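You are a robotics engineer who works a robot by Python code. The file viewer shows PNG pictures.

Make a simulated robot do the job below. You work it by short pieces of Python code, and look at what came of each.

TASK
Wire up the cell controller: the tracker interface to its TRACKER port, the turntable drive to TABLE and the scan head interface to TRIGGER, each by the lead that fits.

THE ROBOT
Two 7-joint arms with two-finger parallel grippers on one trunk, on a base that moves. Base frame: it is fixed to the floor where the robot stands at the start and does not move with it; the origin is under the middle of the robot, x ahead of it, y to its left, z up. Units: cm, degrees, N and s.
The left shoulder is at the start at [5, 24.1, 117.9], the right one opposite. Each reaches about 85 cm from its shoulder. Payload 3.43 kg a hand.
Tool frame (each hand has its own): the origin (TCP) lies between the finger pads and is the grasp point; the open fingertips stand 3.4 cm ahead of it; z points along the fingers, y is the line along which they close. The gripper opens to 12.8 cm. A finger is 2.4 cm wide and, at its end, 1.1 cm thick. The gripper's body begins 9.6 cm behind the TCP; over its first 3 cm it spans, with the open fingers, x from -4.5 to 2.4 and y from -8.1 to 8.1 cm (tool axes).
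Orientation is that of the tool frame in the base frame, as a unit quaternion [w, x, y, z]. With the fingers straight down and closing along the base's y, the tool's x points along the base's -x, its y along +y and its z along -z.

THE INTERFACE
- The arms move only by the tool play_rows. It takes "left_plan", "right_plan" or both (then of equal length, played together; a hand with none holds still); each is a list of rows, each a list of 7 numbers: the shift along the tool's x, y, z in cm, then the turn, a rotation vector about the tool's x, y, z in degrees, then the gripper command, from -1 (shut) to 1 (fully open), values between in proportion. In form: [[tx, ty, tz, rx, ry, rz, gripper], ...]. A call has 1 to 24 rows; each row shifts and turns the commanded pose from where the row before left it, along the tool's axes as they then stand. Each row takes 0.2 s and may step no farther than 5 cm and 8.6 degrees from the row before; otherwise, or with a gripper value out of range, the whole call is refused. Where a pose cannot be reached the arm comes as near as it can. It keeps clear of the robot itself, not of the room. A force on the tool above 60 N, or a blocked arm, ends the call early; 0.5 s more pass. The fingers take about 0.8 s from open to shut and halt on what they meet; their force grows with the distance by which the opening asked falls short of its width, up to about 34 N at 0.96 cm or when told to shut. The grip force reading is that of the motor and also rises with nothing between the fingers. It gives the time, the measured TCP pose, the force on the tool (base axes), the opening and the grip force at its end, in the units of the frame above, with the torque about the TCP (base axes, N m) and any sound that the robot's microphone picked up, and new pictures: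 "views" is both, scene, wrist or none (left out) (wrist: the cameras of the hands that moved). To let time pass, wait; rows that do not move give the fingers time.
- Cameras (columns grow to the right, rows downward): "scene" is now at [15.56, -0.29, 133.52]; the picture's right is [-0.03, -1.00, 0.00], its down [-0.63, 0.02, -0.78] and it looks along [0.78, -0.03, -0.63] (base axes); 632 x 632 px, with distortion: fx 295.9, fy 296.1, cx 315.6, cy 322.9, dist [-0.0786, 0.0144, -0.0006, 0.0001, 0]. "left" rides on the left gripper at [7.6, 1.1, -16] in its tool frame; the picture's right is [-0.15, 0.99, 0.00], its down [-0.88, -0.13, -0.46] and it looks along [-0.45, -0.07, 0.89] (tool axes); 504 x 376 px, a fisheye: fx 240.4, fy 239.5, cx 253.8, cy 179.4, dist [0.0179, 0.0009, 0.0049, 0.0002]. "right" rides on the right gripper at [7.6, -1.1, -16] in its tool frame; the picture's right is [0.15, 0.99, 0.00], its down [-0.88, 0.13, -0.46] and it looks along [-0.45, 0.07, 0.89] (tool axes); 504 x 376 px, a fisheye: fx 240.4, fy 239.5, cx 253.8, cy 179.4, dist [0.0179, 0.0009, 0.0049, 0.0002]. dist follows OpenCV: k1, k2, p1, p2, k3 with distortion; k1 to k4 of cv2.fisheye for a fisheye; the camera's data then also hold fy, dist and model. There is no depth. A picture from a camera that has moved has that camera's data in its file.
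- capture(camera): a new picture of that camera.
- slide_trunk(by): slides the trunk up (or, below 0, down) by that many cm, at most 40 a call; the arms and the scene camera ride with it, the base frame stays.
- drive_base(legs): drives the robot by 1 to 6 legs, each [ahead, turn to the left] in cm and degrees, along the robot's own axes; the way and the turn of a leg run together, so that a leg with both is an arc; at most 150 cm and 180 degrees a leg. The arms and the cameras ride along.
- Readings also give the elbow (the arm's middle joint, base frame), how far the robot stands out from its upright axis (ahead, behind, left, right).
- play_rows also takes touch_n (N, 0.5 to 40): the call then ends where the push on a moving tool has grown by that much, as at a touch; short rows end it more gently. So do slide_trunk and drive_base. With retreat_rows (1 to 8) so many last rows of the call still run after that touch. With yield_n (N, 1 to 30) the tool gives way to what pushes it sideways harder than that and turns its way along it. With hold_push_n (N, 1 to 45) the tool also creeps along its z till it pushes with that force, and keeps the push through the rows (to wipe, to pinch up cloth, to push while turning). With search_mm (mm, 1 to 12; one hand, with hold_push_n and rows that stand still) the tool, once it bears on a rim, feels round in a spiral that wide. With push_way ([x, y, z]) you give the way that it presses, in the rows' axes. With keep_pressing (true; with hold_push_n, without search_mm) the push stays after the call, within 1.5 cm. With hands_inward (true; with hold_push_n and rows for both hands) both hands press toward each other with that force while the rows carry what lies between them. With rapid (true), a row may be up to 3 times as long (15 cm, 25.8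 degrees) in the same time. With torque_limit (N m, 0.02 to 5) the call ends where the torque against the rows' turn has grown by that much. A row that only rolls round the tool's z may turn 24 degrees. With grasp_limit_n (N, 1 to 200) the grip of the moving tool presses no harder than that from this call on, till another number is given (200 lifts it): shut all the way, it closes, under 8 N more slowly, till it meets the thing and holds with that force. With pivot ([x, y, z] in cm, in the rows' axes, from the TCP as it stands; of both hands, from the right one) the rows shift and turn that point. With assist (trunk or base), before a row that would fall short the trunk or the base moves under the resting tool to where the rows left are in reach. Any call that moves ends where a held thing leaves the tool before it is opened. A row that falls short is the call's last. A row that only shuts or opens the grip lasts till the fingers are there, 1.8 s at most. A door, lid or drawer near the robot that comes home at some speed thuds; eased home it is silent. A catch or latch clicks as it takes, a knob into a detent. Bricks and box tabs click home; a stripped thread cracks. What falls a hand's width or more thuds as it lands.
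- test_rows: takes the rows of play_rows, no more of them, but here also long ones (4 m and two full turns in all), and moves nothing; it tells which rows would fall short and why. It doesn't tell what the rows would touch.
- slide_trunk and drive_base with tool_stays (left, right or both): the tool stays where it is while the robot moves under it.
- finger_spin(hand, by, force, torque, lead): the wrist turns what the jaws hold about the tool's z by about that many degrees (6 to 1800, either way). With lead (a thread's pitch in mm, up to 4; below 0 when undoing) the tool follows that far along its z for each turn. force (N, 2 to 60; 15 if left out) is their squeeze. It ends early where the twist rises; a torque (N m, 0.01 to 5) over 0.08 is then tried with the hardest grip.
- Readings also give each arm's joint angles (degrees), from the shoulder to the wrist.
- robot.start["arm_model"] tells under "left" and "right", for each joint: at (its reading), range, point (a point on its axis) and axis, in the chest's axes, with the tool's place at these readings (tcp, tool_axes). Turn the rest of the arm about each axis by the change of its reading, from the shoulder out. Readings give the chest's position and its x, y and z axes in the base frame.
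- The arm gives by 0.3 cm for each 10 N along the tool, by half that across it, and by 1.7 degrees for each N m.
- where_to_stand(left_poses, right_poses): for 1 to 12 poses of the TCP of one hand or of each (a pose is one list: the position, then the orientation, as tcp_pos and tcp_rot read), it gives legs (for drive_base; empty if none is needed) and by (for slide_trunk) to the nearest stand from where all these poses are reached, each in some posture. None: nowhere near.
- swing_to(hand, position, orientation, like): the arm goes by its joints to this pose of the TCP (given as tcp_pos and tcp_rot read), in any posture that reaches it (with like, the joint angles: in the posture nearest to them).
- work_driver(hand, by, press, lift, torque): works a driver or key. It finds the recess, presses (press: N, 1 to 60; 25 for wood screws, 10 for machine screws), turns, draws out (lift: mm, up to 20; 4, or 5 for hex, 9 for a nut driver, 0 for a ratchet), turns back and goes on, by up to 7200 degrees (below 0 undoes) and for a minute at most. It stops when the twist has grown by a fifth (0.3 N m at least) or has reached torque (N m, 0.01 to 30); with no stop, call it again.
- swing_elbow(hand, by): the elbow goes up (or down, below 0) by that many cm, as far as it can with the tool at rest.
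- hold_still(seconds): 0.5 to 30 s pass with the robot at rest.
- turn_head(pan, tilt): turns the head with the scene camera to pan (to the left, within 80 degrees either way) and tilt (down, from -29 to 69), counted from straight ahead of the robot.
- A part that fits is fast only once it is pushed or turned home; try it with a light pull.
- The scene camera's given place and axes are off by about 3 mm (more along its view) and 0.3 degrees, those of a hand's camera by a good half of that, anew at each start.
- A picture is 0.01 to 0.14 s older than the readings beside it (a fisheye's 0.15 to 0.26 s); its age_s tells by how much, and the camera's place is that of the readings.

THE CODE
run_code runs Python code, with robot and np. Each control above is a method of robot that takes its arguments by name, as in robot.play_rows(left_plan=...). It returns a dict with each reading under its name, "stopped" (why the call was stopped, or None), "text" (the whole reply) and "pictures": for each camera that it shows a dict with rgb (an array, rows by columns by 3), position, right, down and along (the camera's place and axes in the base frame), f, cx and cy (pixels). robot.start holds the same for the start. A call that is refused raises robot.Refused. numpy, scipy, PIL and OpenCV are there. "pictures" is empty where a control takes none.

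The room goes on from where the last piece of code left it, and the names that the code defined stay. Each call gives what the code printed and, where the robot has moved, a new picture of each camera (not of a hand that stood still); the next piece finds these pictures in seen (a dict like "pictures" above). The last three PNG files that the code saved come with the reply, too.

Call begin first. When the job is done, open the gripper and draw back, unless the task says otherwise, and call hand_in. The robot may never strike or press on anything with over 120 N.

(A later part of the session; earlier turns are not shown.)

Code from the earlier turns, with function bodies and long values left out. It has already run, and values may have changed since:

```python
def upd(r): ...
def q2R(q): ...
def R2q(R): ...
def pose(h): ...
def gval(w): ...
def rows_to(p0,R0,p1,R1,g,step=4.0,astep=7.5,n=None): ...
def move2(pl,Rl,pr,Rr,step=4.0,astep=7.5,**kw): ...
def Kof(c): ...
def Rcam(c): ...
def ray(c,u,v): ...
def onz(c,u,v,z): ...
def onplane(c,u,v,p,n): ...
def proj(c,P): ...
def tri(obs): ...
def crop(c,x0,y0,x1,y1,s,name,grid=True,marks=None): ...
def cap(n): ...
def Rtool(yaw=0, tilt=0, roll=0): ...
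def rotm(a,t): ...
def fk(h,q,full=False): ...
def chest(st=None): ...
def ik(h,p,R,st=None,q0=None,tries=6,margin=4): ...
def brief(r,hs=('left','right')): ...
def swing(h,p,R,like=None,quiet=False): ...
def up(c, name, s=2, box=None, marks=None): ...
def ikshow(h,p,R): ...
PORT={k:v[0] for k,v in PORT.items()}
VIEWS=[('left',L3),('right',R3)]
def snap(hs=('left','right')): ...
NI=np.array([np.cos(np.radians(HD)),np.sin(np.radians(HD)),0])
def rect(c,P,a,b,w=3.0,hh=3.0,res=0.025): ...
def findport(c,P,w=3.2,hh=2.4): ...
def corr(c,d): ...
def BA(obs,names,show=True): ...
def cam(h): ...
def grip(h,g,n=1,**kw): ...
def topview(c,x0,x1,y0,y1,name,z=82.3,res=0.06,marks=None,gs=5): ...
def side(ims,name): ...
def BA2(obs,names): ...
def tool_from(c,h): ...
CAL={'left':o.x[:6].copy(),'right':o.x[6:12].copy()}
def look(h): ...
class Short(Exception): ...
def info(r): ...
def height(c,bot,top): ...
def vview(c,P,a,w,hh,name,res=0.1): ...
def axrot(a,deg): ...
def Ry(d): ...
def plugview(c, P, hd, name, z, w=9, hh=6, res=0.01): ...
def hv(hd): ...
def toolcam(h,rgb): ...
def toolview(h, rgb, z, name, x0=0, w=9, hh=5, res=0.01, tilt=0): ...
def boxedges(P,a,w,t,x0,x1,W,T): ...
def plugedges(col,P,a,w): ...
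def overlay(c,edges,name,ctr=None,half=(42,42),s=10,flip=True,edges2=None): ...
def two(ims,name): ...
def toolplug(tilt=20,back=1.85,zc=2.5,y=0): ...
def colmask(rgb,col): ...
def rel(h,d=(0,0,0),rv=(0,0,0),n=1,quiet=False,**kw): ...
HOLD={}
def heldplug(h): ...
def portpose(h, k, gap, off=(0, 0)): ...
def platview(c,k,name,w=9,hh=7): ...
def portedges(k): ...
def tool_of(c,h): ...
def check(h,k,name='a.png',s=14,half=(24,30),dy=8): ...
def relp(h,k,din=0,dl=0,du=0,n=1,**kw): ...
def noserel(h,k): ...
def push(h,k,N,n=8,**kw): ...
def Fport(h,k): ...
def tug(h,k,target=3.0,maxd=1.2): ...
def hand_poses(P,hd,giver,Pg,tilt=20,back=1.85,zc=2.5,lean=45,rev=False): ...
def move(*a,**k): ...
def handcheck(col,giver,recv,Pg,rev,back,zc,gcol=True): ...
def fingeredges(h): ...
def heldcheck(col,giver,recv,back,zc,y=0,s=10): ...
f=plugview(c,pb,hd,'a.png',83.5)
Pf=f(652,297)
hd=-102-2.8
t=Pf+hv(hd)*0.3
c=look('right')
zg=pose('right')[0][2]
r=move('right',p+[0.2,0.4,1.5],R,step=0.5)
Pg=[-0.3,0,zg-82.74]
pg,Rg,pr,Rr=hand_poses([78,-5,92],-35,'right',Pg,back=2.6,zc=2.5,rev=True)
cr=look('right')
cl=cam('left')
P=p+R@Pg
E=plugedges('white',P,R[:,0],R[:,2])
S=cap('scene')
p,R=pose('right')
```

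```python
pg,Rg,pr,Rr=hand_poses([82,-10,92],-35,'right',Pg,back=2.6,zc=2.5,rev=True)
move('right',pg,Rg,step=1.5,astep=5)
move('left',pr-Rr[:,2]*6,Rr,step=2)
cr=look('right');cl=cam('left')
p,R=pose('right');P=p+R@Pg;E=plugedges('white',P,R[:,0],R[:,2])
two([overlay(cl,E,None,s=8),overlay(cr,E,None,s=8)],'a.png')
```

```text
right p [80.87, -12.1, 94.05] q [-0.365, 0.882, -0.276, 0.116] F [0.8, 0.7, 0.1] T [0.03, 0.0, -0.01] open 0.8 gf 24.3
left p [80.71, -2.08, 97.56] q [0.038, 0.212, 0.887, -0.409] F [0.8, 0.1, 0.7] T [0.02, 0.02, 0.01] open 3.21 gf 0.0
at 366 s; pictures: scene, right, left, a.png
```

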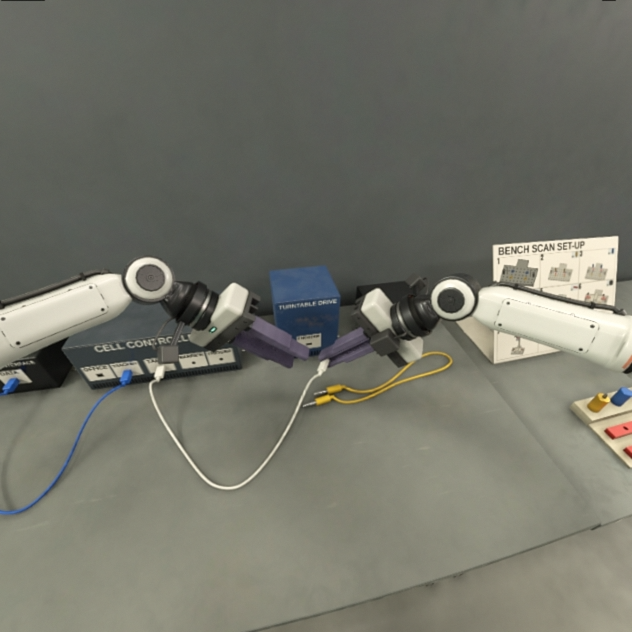

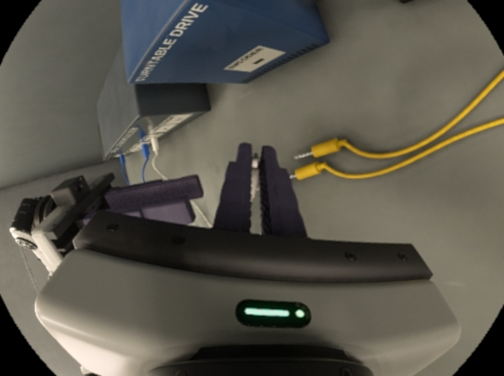

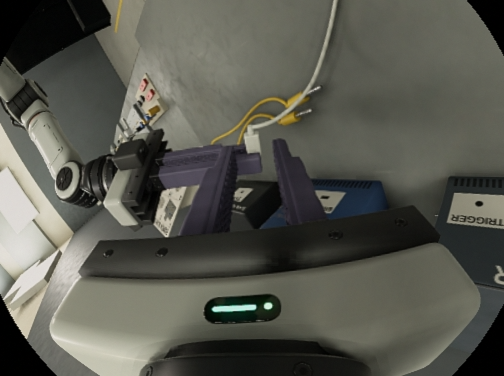

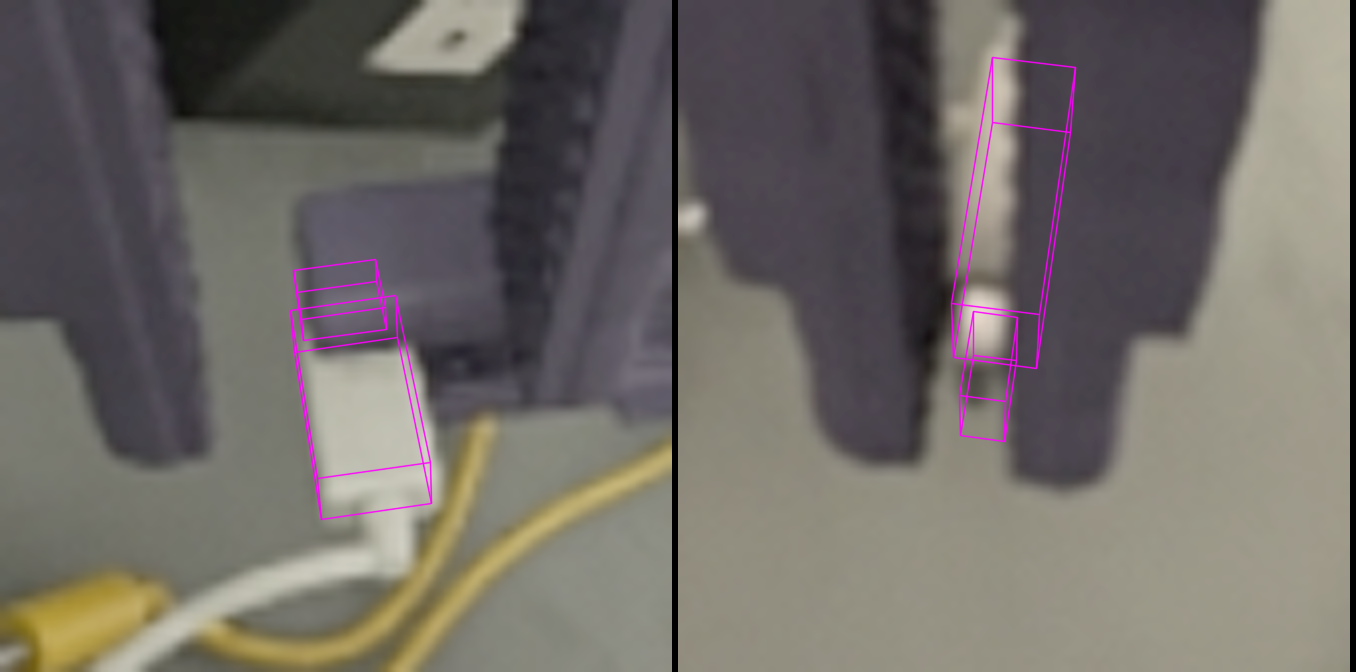

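```python
perp=Rr@Ry(20)@np.array([0,0,1.])
move('left',pr-perp*2.5,Rr,step=1.2,touch_n=3)
move('left',pr,Rr,step=0.5,touch_n=3)
handcheck('white','right','left',Pg,True,2.6,2.5)
```

```text
left p [81.09, -5.37, 95.29] q [0.04, 0.211, 0.887, -0.408] F [0.6, -0.3, 0.6] T [-0.02, 0.01, -0.01] open 3.21 gf 0.0
left p [80.06, -6.72, 93.55] q [0.04, 0.211, 0.887, -0.408] F [-0.5, -0.2, 1.0] T [0.03, -0.01, 0.02] open 3.21 gf 0.2
plug front in receiver tool [-2.39 -0.19  3.5 ] [-0.94  0.    0.34] want [-2.44  0.    3.39]
at 370 s; pictures: scene, left, a.png
```

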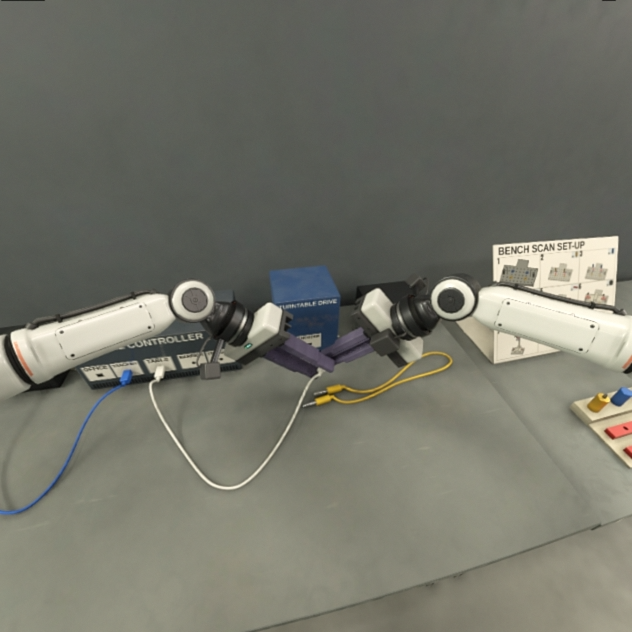

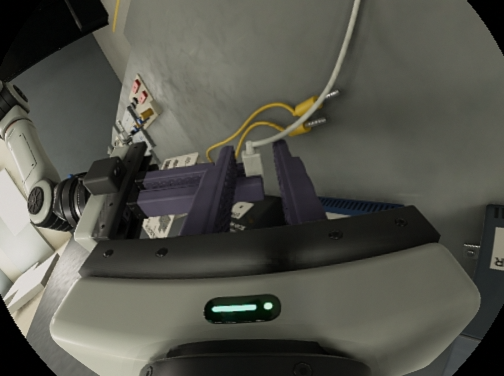

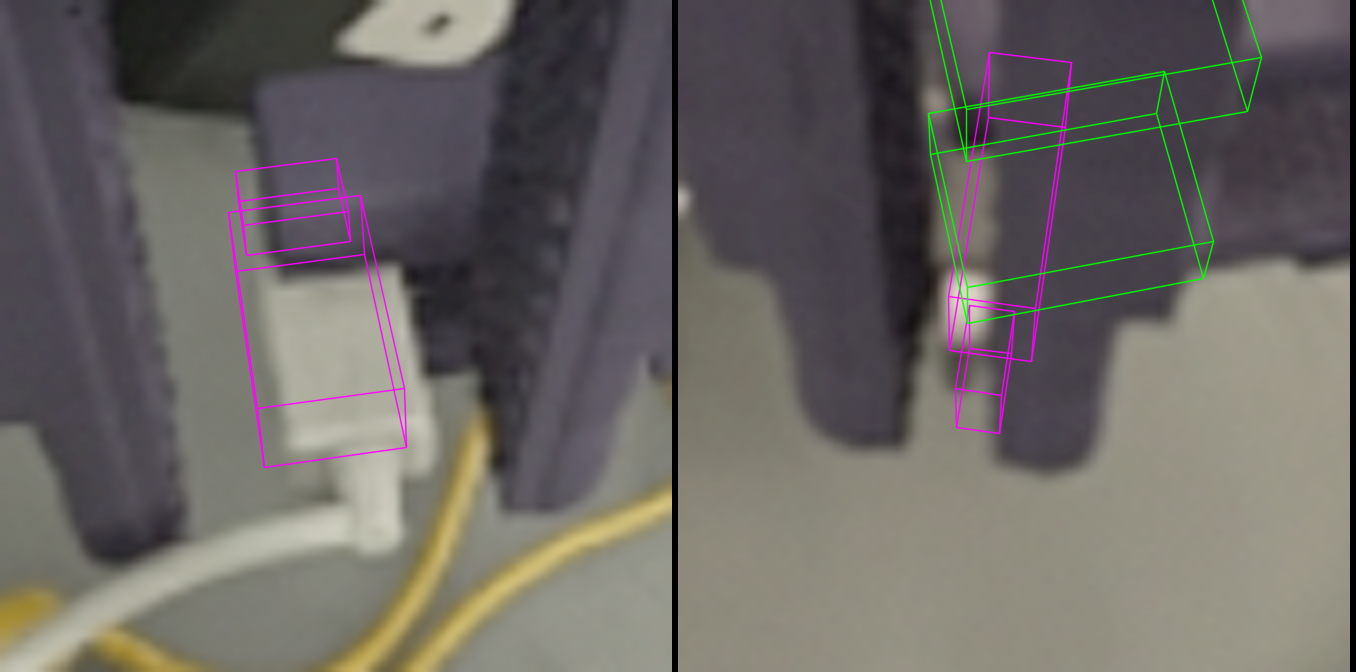

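```python
rel('left',[0.05,-0.27,0.14])
r=grip('left',-1,grasp_limit_n=200);brief(r,('right',))
assert 1.3<r['left_opening']<1.65
grip('right',gval(2.6))
rel('right',[0,0,-3.0],n=3)
cg,cl=heldcheck('white','right','left',2.45,2.48,y=-0.08)
```

```text
left p [80.07, -6.91, 93.79] q [0.04, 0.211, 0.887, -0.408] F [-1.1, 0.8, 0.5] T [0.02, 0.02, 0.04] open 3.21 gf 0.0
left p [80.06, -6.88, 93.76] q [0.04, 0.208, 0.888, -0.408] F [1.3, 0.2, 0.6] T [0.02, -0.02, 0.0] open 1.49 gf 34.0
right p [80.88, -12.05, 94.13] q [-0.365, 0.882, -0.276, 0.116] F [-1.5, -0.3, 0.0] T [0.01, 0.02, 0.0] open 0.8 gf 24.5
right p [80.88, -12.06, 94.13] q [-0.365, 0.882, -0.276, 0.116] F [-0.3, 0.2, 0.3] T [0.02, -0.02, 0.04] open 2.57 gf 0.1
right p [79.79, -13.73, 96.0] q [-0.365, 0.882, -0.276, 0.117] F [-0.5, -0.1, 0.4] T [0.0, -0.02, -0.01] open 2.57 gf 0.0
at 374 s; pictures: scene, right, left, a.png
```

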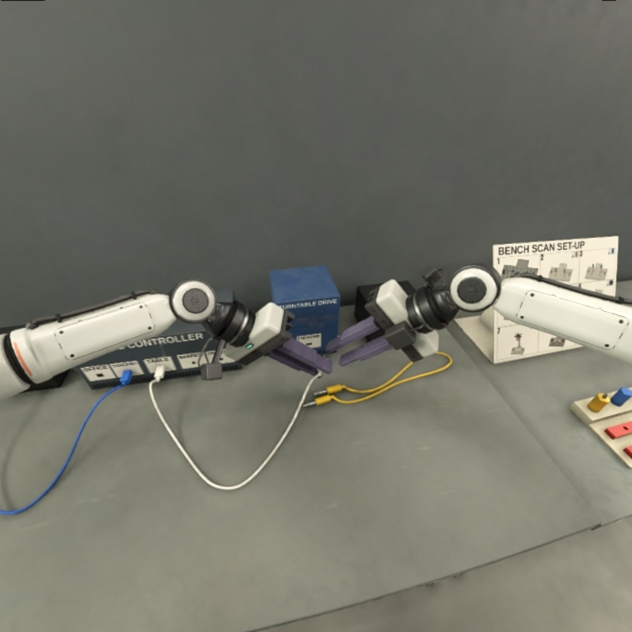

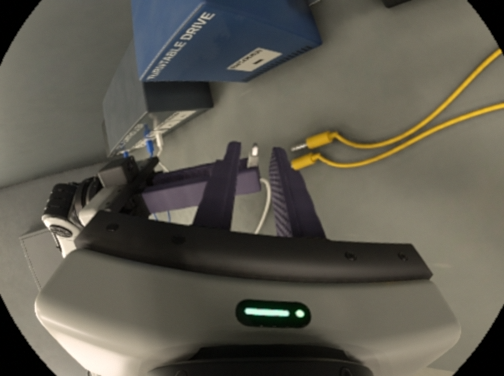

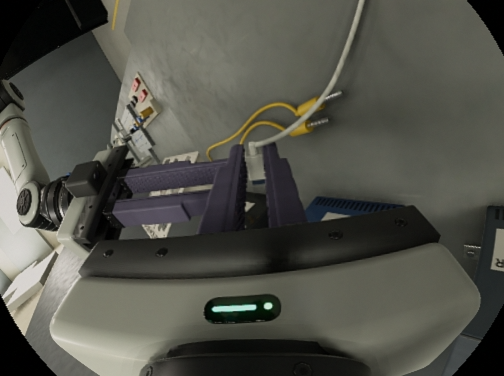

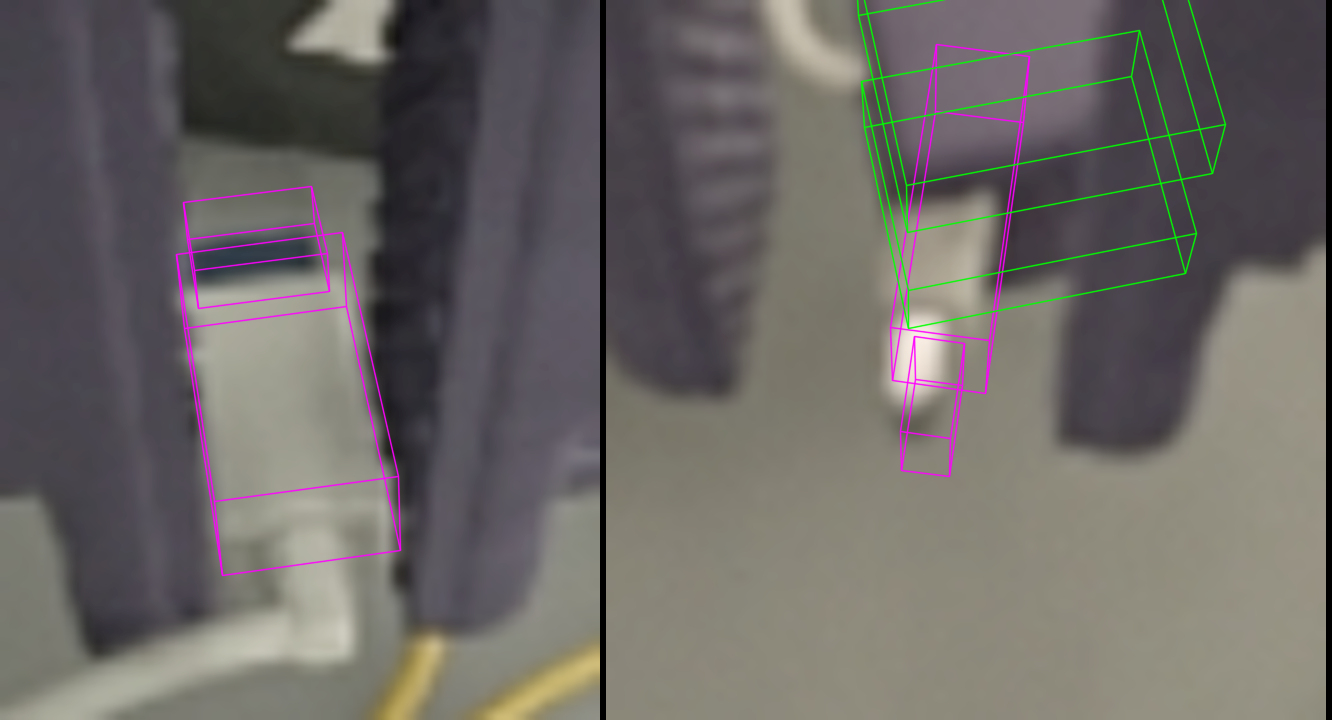

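```python
HOLD['left']=dict(col='white',tilt=20,back=2.42,zc=2.58,y=-0.08)
rel('right',[0,0,-5],n=3,quiet=True)
move('right',[68,-28,102],Rtool(90,0),quiet=True)
move('right',[66,-34,102],Rtool(10,15),quiet=True)
move('left',[83,-9,91],Rtool(-4.6,20),step=2,astep=5)
move('left',*portpose('left','ENCODER',3.0,(0,0.17)),step=1.5)
c3=check('left','ENCODER','a.png',dy=12)
platview(corr(VIEWS[9][1],CAL['right']),'ENCODER','c.png',w=16,hh=10)
move('left',*portpose('left','ENCODER',0.8,(0,0.17)),step=0.6,touch_n=3)
c4=check('left','ENCODER','b.png',dy=12)
```

```text
left p [82.94, -8.92, 90.98] q [0.172, 0.042, 0.984, -0.007] F [-0.1, -0.1, 0.2] T [-0.01, -0.02, -0.01] open 1.49 gf 34.3
left p [85.36, -9.25, 88.99] q [0.174, 0.038, 0.984, -0.005] F [0.0, 0.2, -0.2] T [0.05, 0.04, -0.01] open 1.49 gf 33.6
nose rel port (in,left,up): cam [-2.77 -0.09  0.24] tcp [-2.98 -0.05  0.21] F [-0.3, 0.0, 1.3]
left p [87.56, -9.49, 88.98] q [0.173, 0.041, 0.984, -0.006] F [-0.8, -0.3, -0.5] T [0.05, 0.03, 0.0] open 1.49 gf 33.4
nose rel port (in,left,up): cam [-0.72 -0.14  0.16] tcp [-0.82 -0.17  0.19] F [0.1, -0.8, 1.7]
at 386 s; pictures: scene, right, left, a.png, c.png, b.png
```

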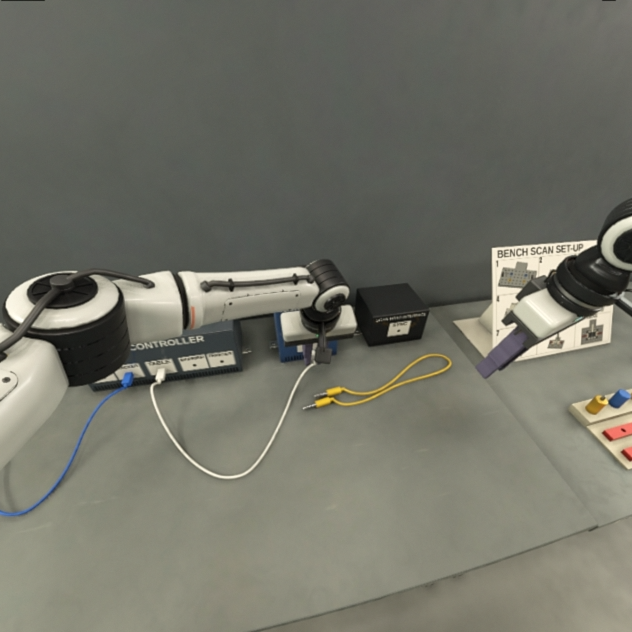

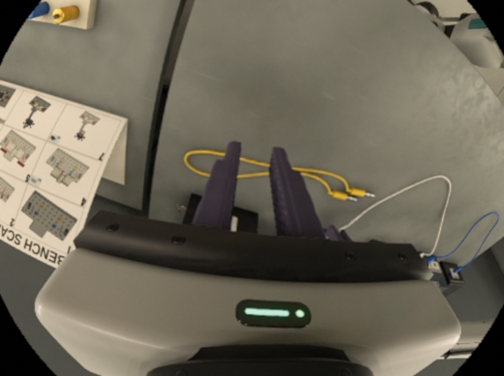

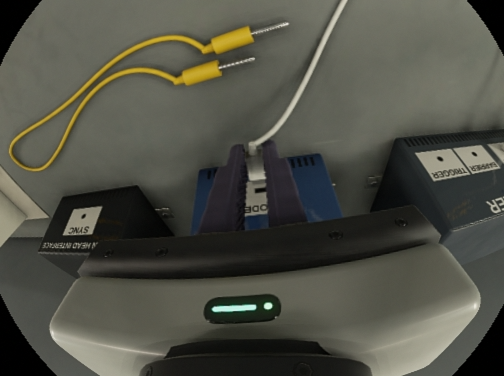

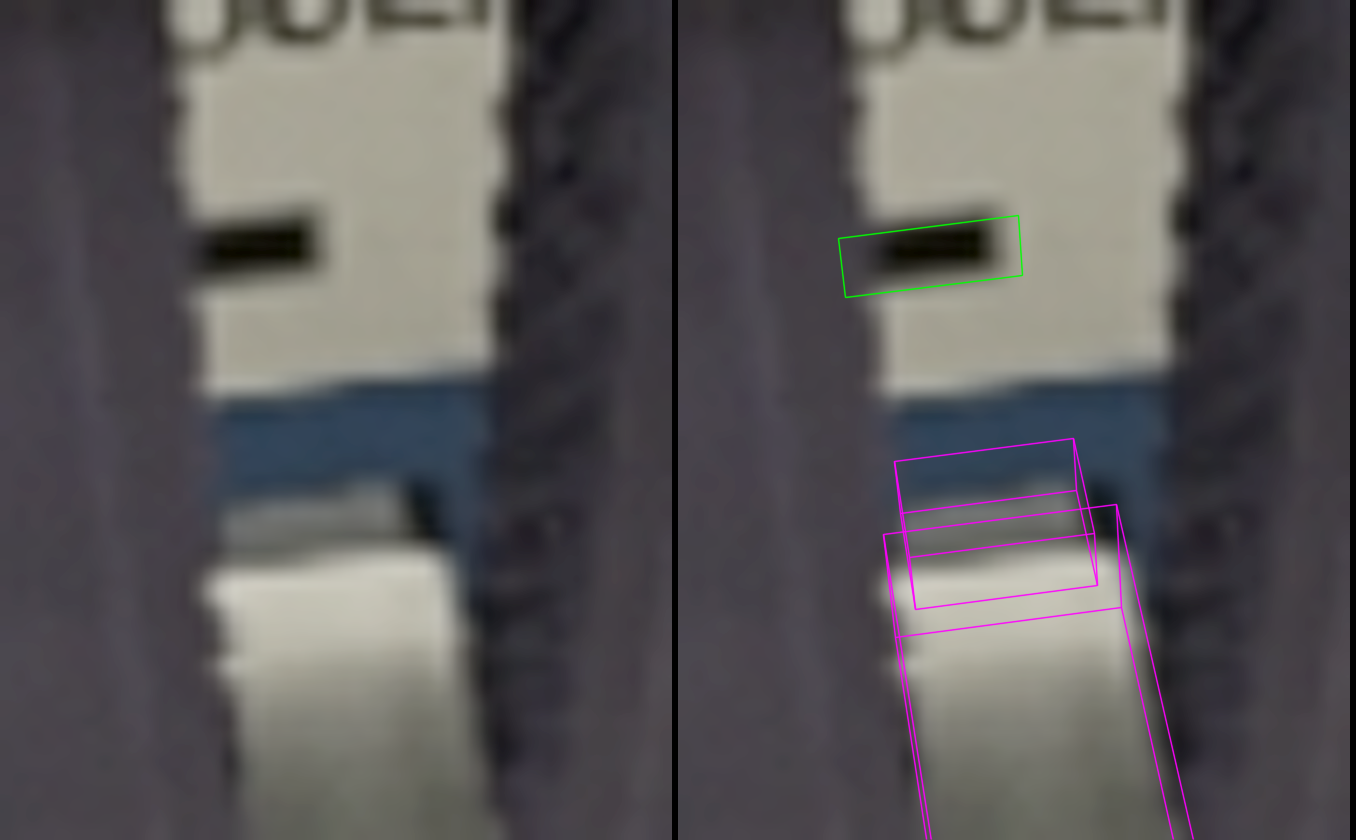

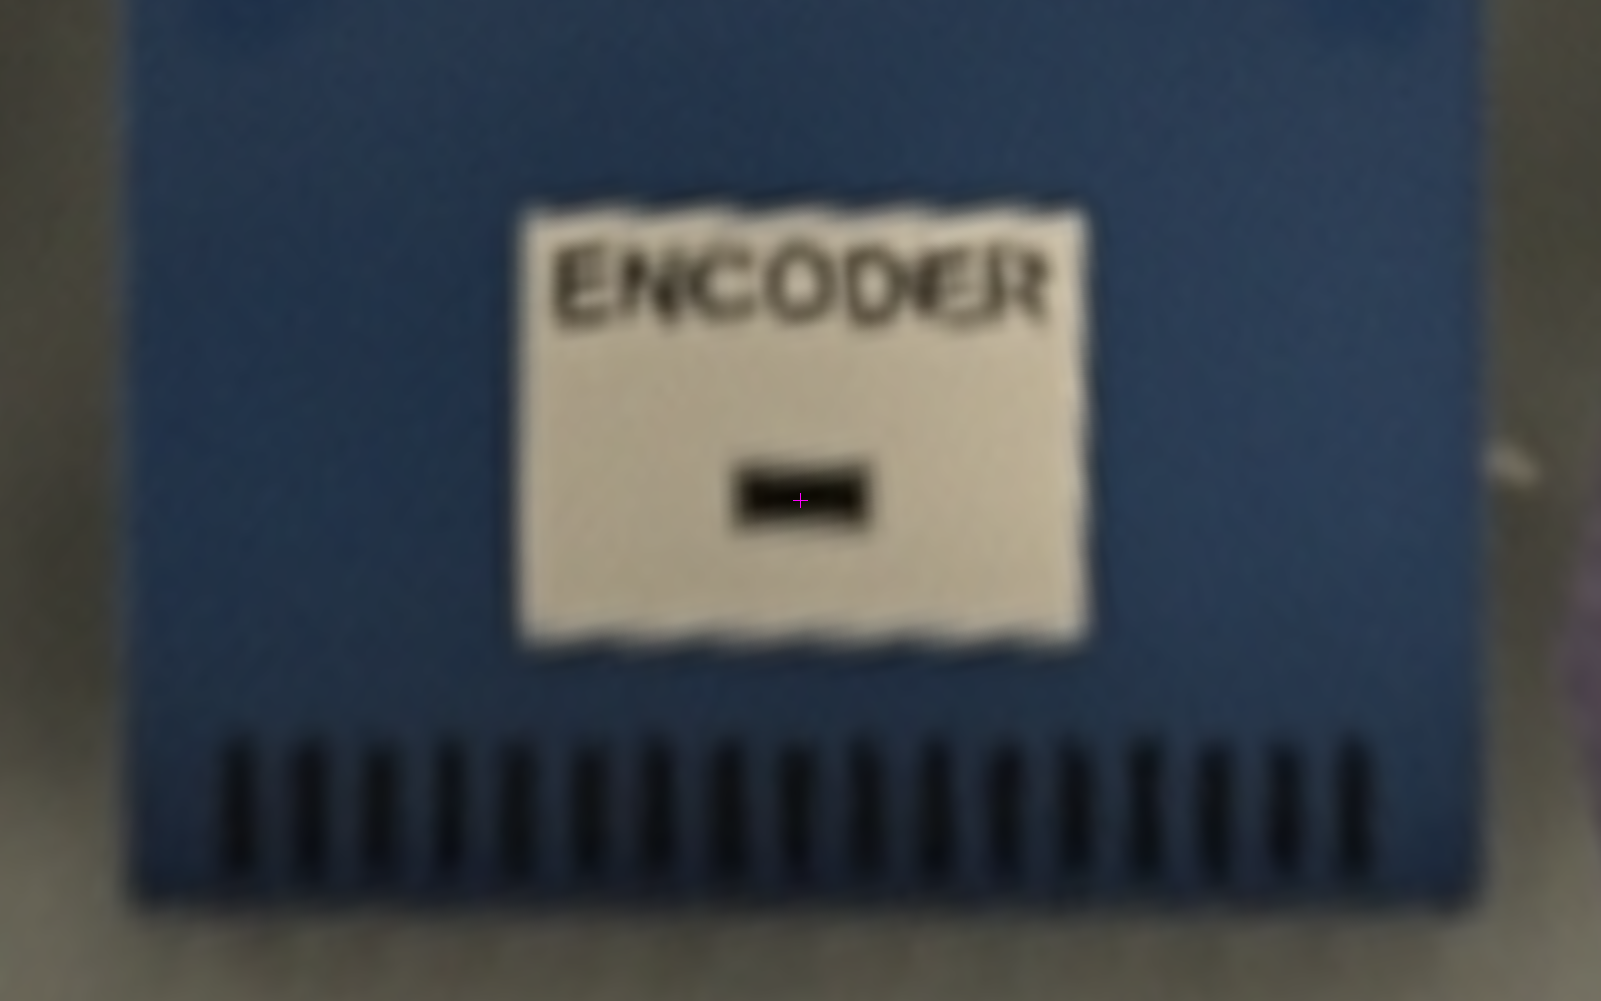

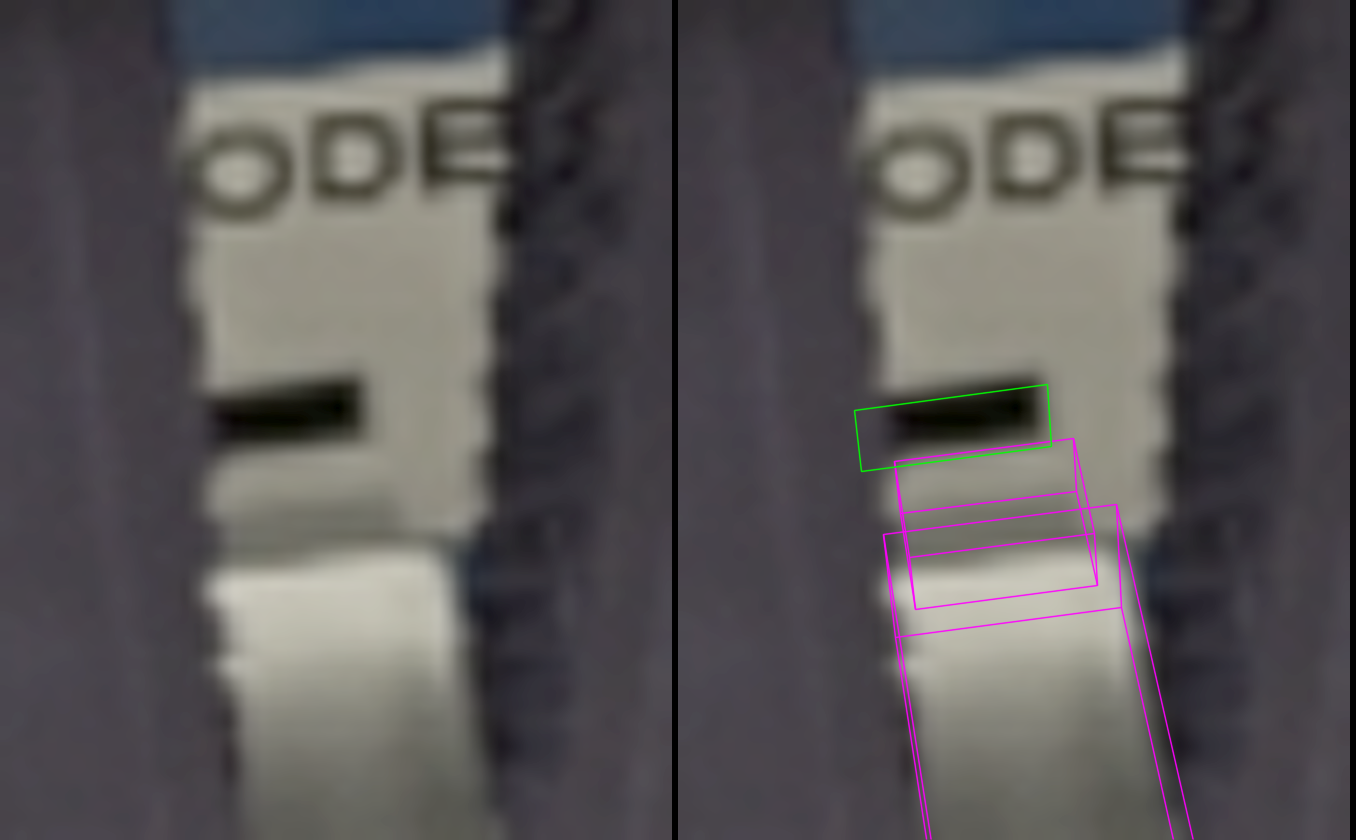

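```python
relp('left','ENCODER',0.2,0.22,0.13);noserel('left','ENCODER')
c4=check('left','ENCODER','a.png',dy=12)
relp('left','ENCODER',1.1,n=14,touch_n=3.5);noserel('left','ENCODER')
c5=check('left','ENCODER','b.png',dy=12)
```

```text
left p [87.85, -9.19, 89.04] q [0.173, 0.041, 0.984, -0.006] F [0.0, 0.0, 0.0] T [-0.01, 0.04, -0.01] open 1.49 gf 33.8
   nose [-0.53  0.17  0.24] F [0. 0. 0.]
nose rel port (in,left,up): cam [-0.42  0.14  0.24] tcp [-0.55  0.16  0.23] F [0.1, -0.2, 0.9]
left p [88.76, -9.34, 88.99] q [0.17, 0.041, 0.985, -0.006] F [-2.1, 0.7, -0.7] T [0.02, 0.17, -0.03] open 1.49 gf 34.3
   nose [0.38 0.1  0.16] F [-2.15  0.53 -0.7 ]
nose rel port (in,left,up): cam [0.41 0.05 0.06] tcp [0.38 0.1  0.16] F [-2.7, 0.5, 0.3]
at 390 s; pictures: scene, left, a.png, b.png
```

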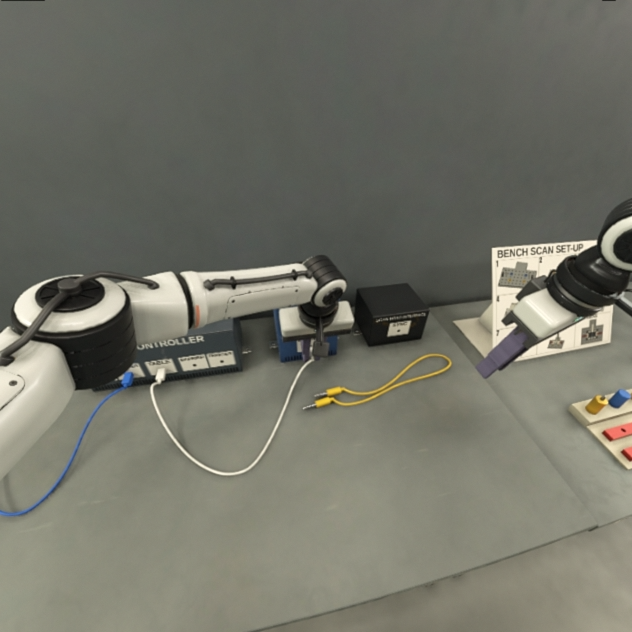

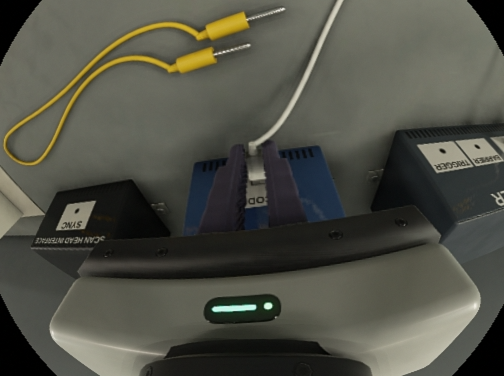

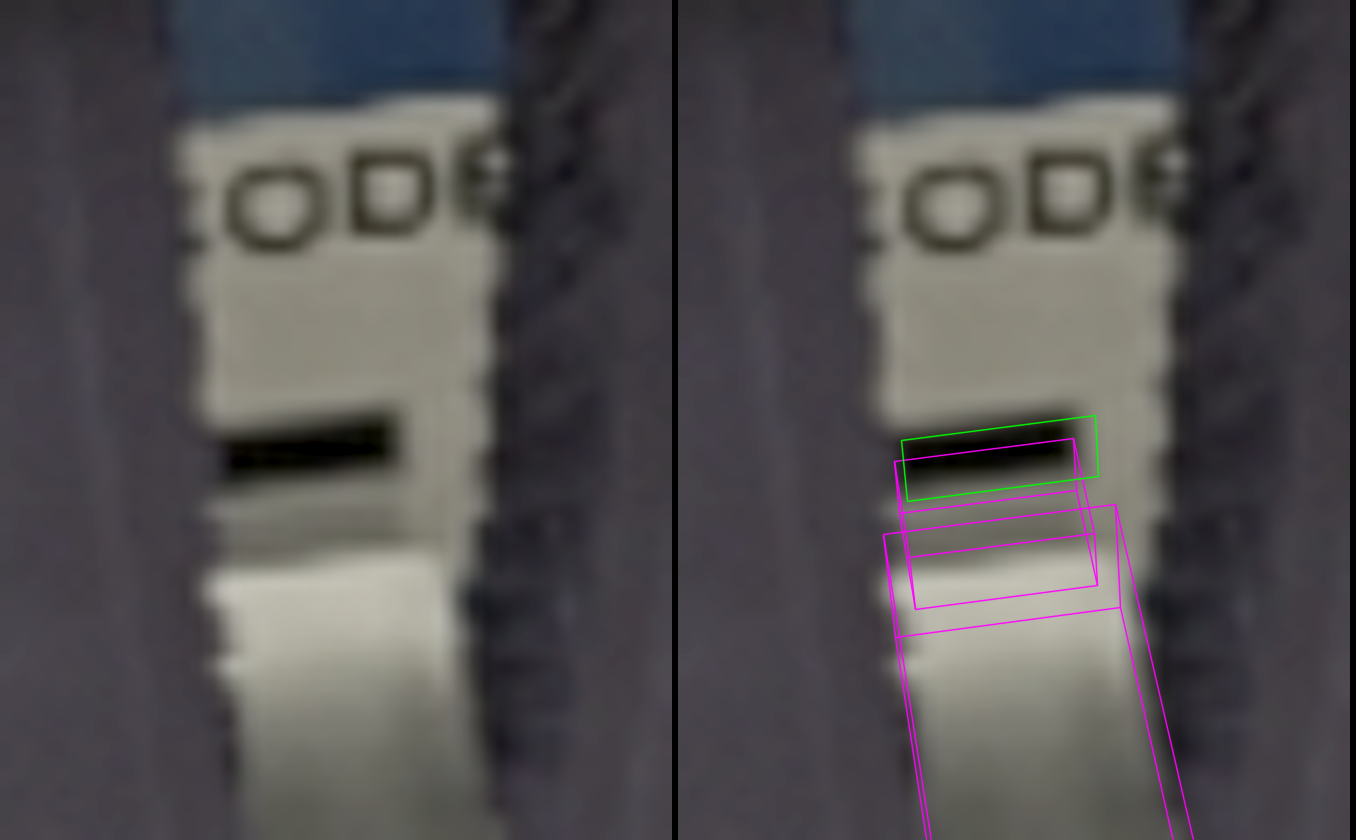

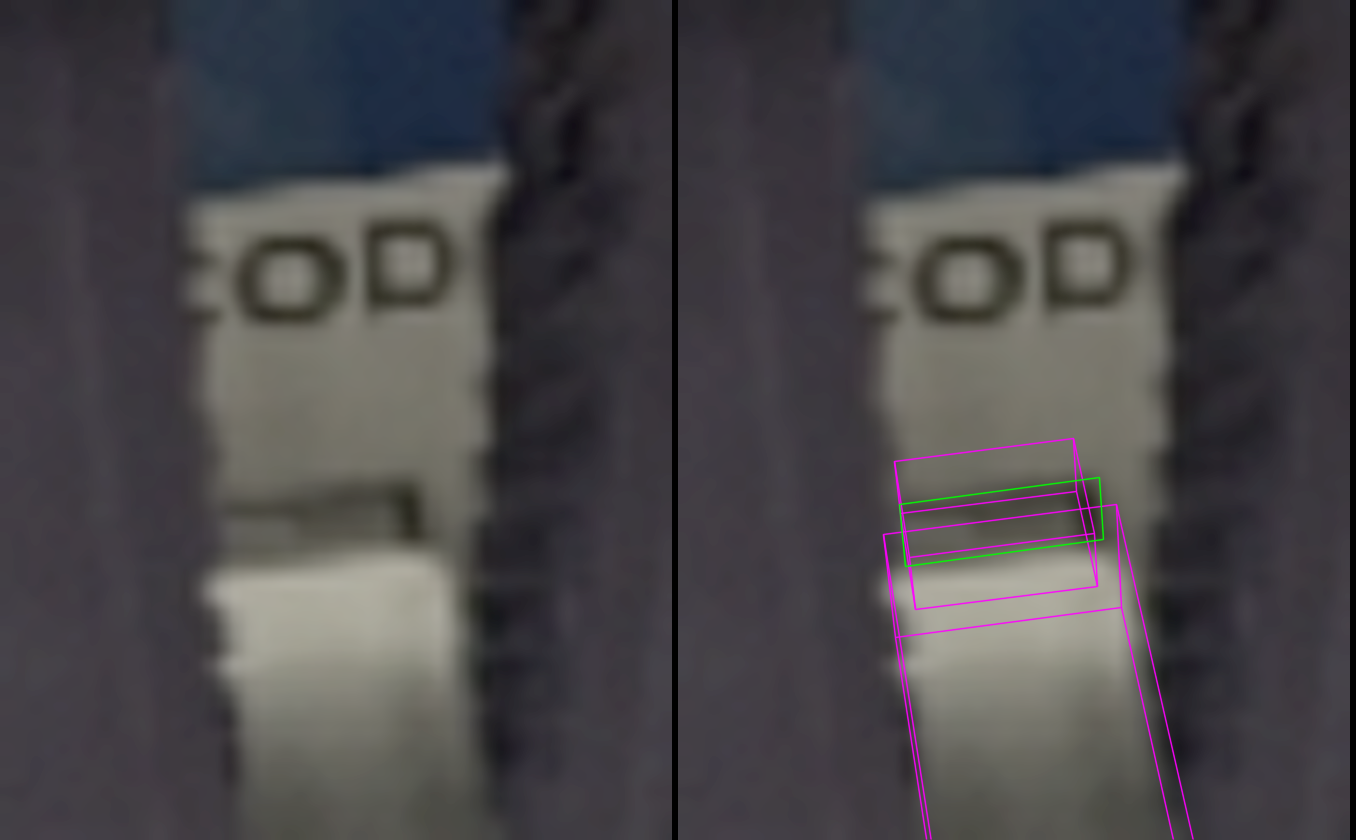

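```python
r=push('left','ENCODER',14,n=10)
c5=check('left','ENCODER',dy=12)
```

```text
left p [89.52, -9.41, 88.95] q [0.166, 0.041, 0.985, -0.005] F [-14.1, 4.2, 0.3] T [0.11, 0.3, 0.11] open 1.49 gf 34.5
heard snap
  >> heard: snap
   nose [1.12 0.09 0.09] F [-14.39   3.06   0.3 ]
nose rel port (in,left,up): cam [ 1.19 -0.05  0.04] tcp [1.12 0.1  0.08] F [-13.4, 4.3, 1.7]
at 393 s; pictures: scene, left, a.png
```

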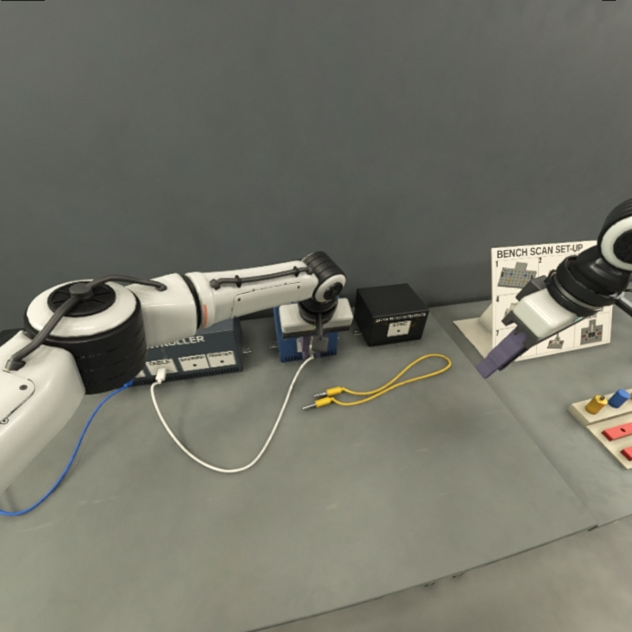

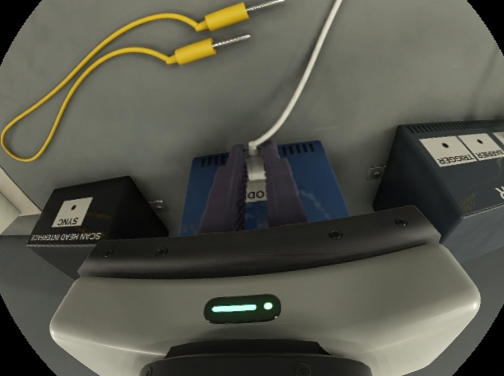

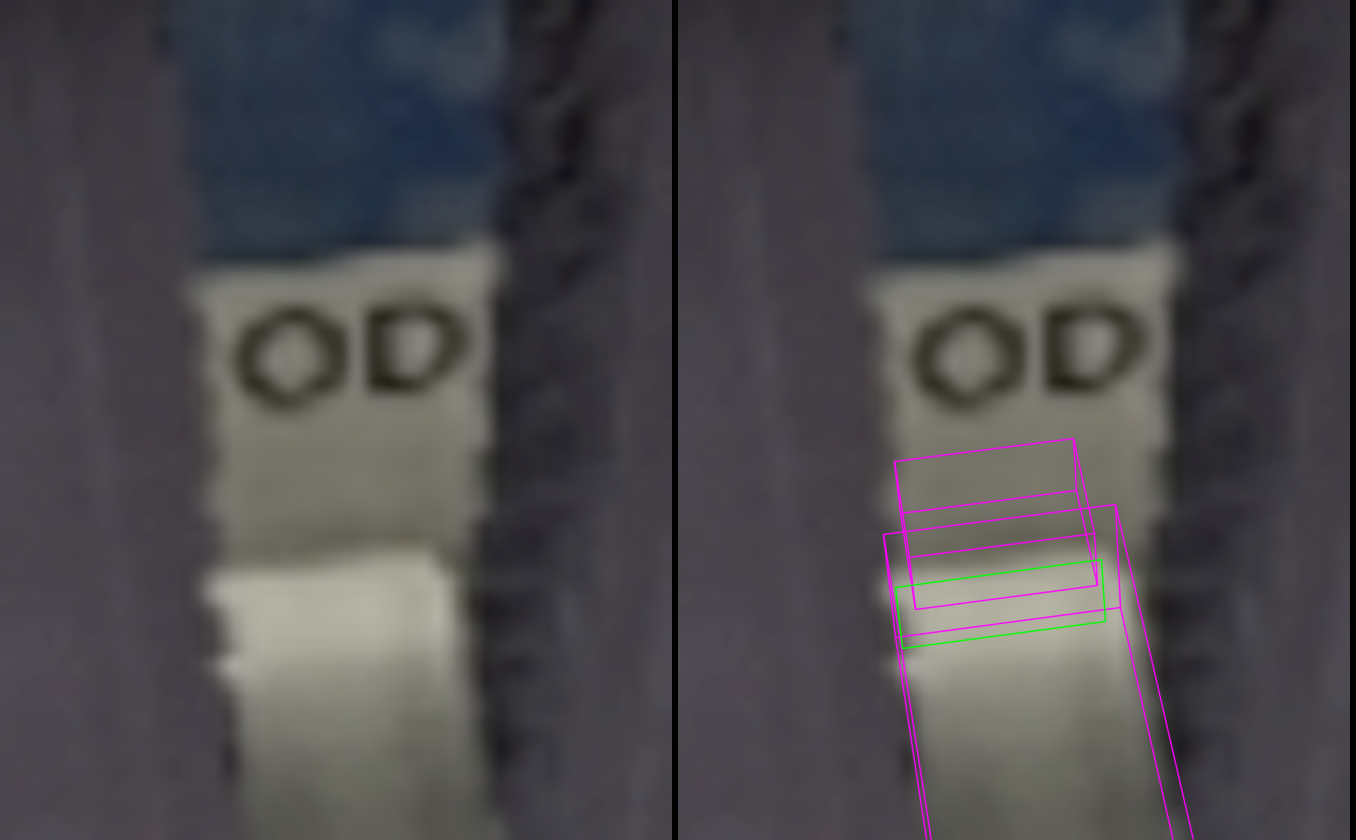

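```python
F,d=tug('left','ENCODER',target=2.0);print(F,d)
relp('left','ENCODER',0.035*F[0],0,0);print(Fport('left','ENCODER'))
grip('left',gval(2.7))
rel('left',[0,0,-5],n=5)
move('left',[83,-11,95],Rtool(-4,20),g=gval(8),step=2)
cl=look('left');overlay(cl,[],'a.png',ctr=proj(cl,PORT['ENCODER'])[0],half=(50,35),s=8)
topview(cl,70,92,-30,5,'b.png',z=82.7,res=0.03,gs=2)
```

```text
nose [1.12 0.1  0.08] F [-14.41   3.26   1.7 ]
   nose [1.12 0.1  0.09] F [-9.35  1.55 -0.3 ]
   nose [1.11 0.11 0.08] F [-7.66  0.39 -0.6 ]
   nose [1.13 0.08 0.11] F [-5.73 -1.16  0.1 ]
   nose [1.12 0.1  0.1 ] F [-2.26 -1.89 -0.2 ]
   nose [1.12 0.09 0.1 ] F [-1.2 -2.5  0.2]
   nose [1.11 0.1  0.09] F [ 0.03 -2.91  0.2 ]
   nose [1.11 0.1  0.09] F [-0.84 -3.28  0.1 ]
   nose [1.11 0.1  0.1 ] F [ 0.58 -2.16 -1.1 ]
   nose [1.12 0.1  0.1 ] F [ 3.3  -2.34  0.5 ]
[ 3.3  -2.34  0.5 ] 0.9500000000000002
left p [89.48, -9.4, 88.91] q [0.173, 0.04, 0.984, -0.006] F [1.0, -1.3, 0.0] T [-0.02, 0.01, -0.03] open 1.49 gf 33.6
[2.29 0.18 0.  ]
left p [89.28, -9.58, 89.07] q [0.173, 0.04, 0.984, -0.006] F [-1.0, 0.3, 0.9] T [0.01, -0.01, 0.01] open 2.69 gf 0.1
left p [87.69, -9.33, 93.81] q [0.173, 0.04, 0.984, -0.006] F [0.1, 0.0, 0.3] T [-0.01, -0.01, -0.04] open 2.69 gf 0.0
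left p [83.02, -11.08, 94.95] q [0.175, 0.034, 0.984, -0.006] F [0.2, -0.1, -0.5] T [0.01, -0.01, 0.02] open 7.98 gf 0.0
at 407 s; pictures: scene, left, a.png, b.png
```

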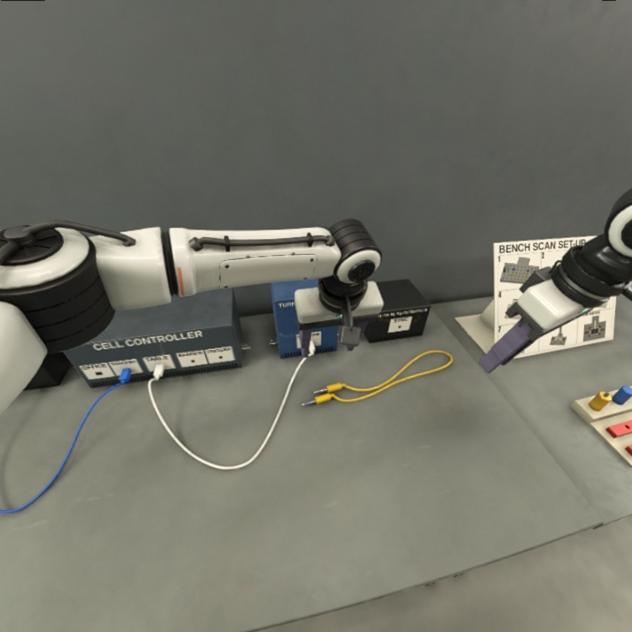

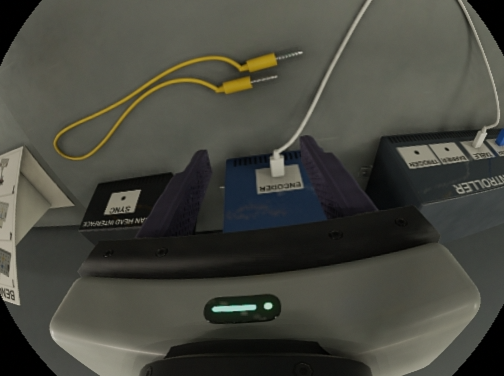

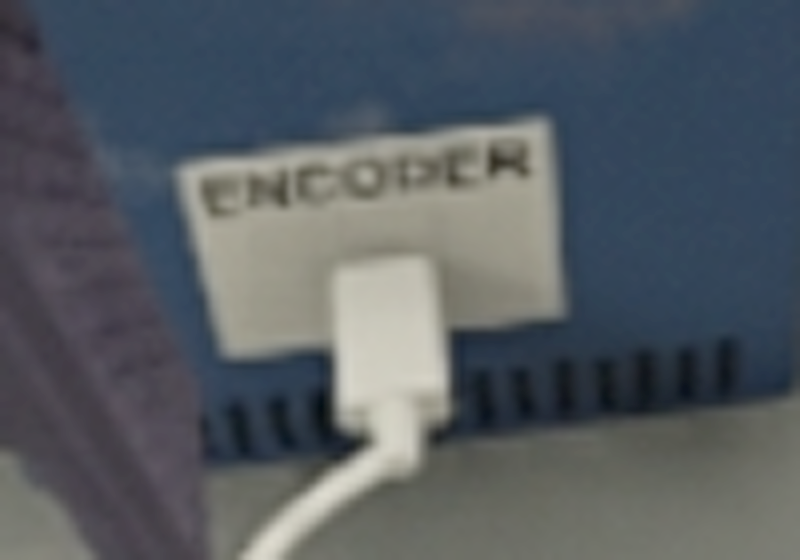

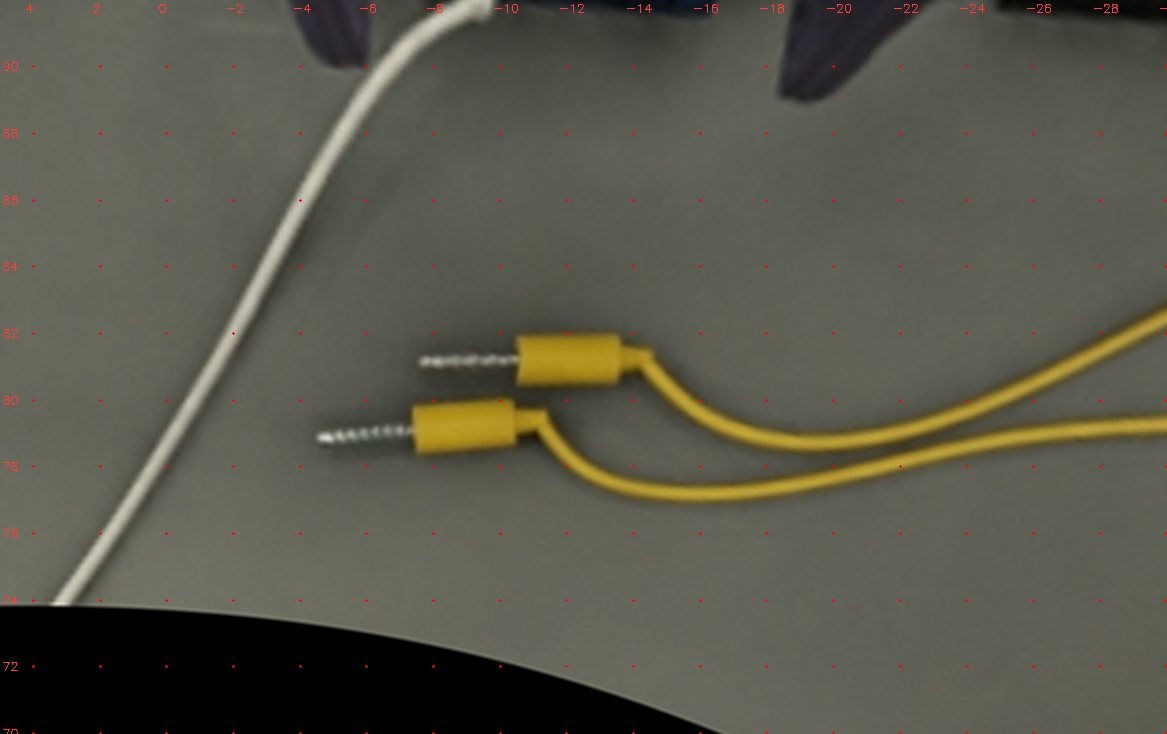

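```python
move('left',[74,0,103],Rtool(-10,15),g=gval(4),quiet=True)
move('left',[70,28,104],Rtool(-15,10),quiet=True)
r=upd(robot.drive_base(legs=[[0,17]],touch_n=10));brief(r);print(r['robot x, y, heading'])
for k in('TRIGGER','SYNC'):
    R_=Rtool(-4.6,13);ikshow('right',PORT[k]-NI*1.9-R_@[0,0,2.9],R_)
move('right',[76,-17,96],Rtool(60,0),g=gval(1.8),quiet=True)
move('right',[77.0,-15.3,88],Rtool(90,0),step=2)
c=look('right');topview(c,72,86,-24,-2,'a.png',z=82.2,res=0.02,gs=1)
```

```text
left p [61.82, 39.62, 104.23] q [0.087, -0.019, 0.996, 0.001] F [-1.1, -0.4, 0.5] T [0.0, 0.01, 0.0] open 3.93 gf 0.0
right p [76.59, -20.79, 101.76] q [0.126, -0.233, 0.964, 0.03] F [-0.5, -0.3, -0.3] T [0.01, 0.03, -0.01] open 2.57 gf 0.1
[28.9, 6.88, 3.4]
right 0.0 [ 85.  -3. -93.  46.  77. -77.  59.] [ 35.75 -20.76  -2.86]
right 0.0 [ 85.  57. -93.  73.  84. -70.  26.] [ 23.58 -48.95  -1.7 ]
right p [76.89, -15.23, 88.01] q [-0.001, 0.709, -0.706, 0.0] F [-0.6, -0.3, -1.1] T [-0.01, 0.01, 0.02] open 1.81 gf 0.0
at 417 s; pictures: scene, right, left, a.png
```

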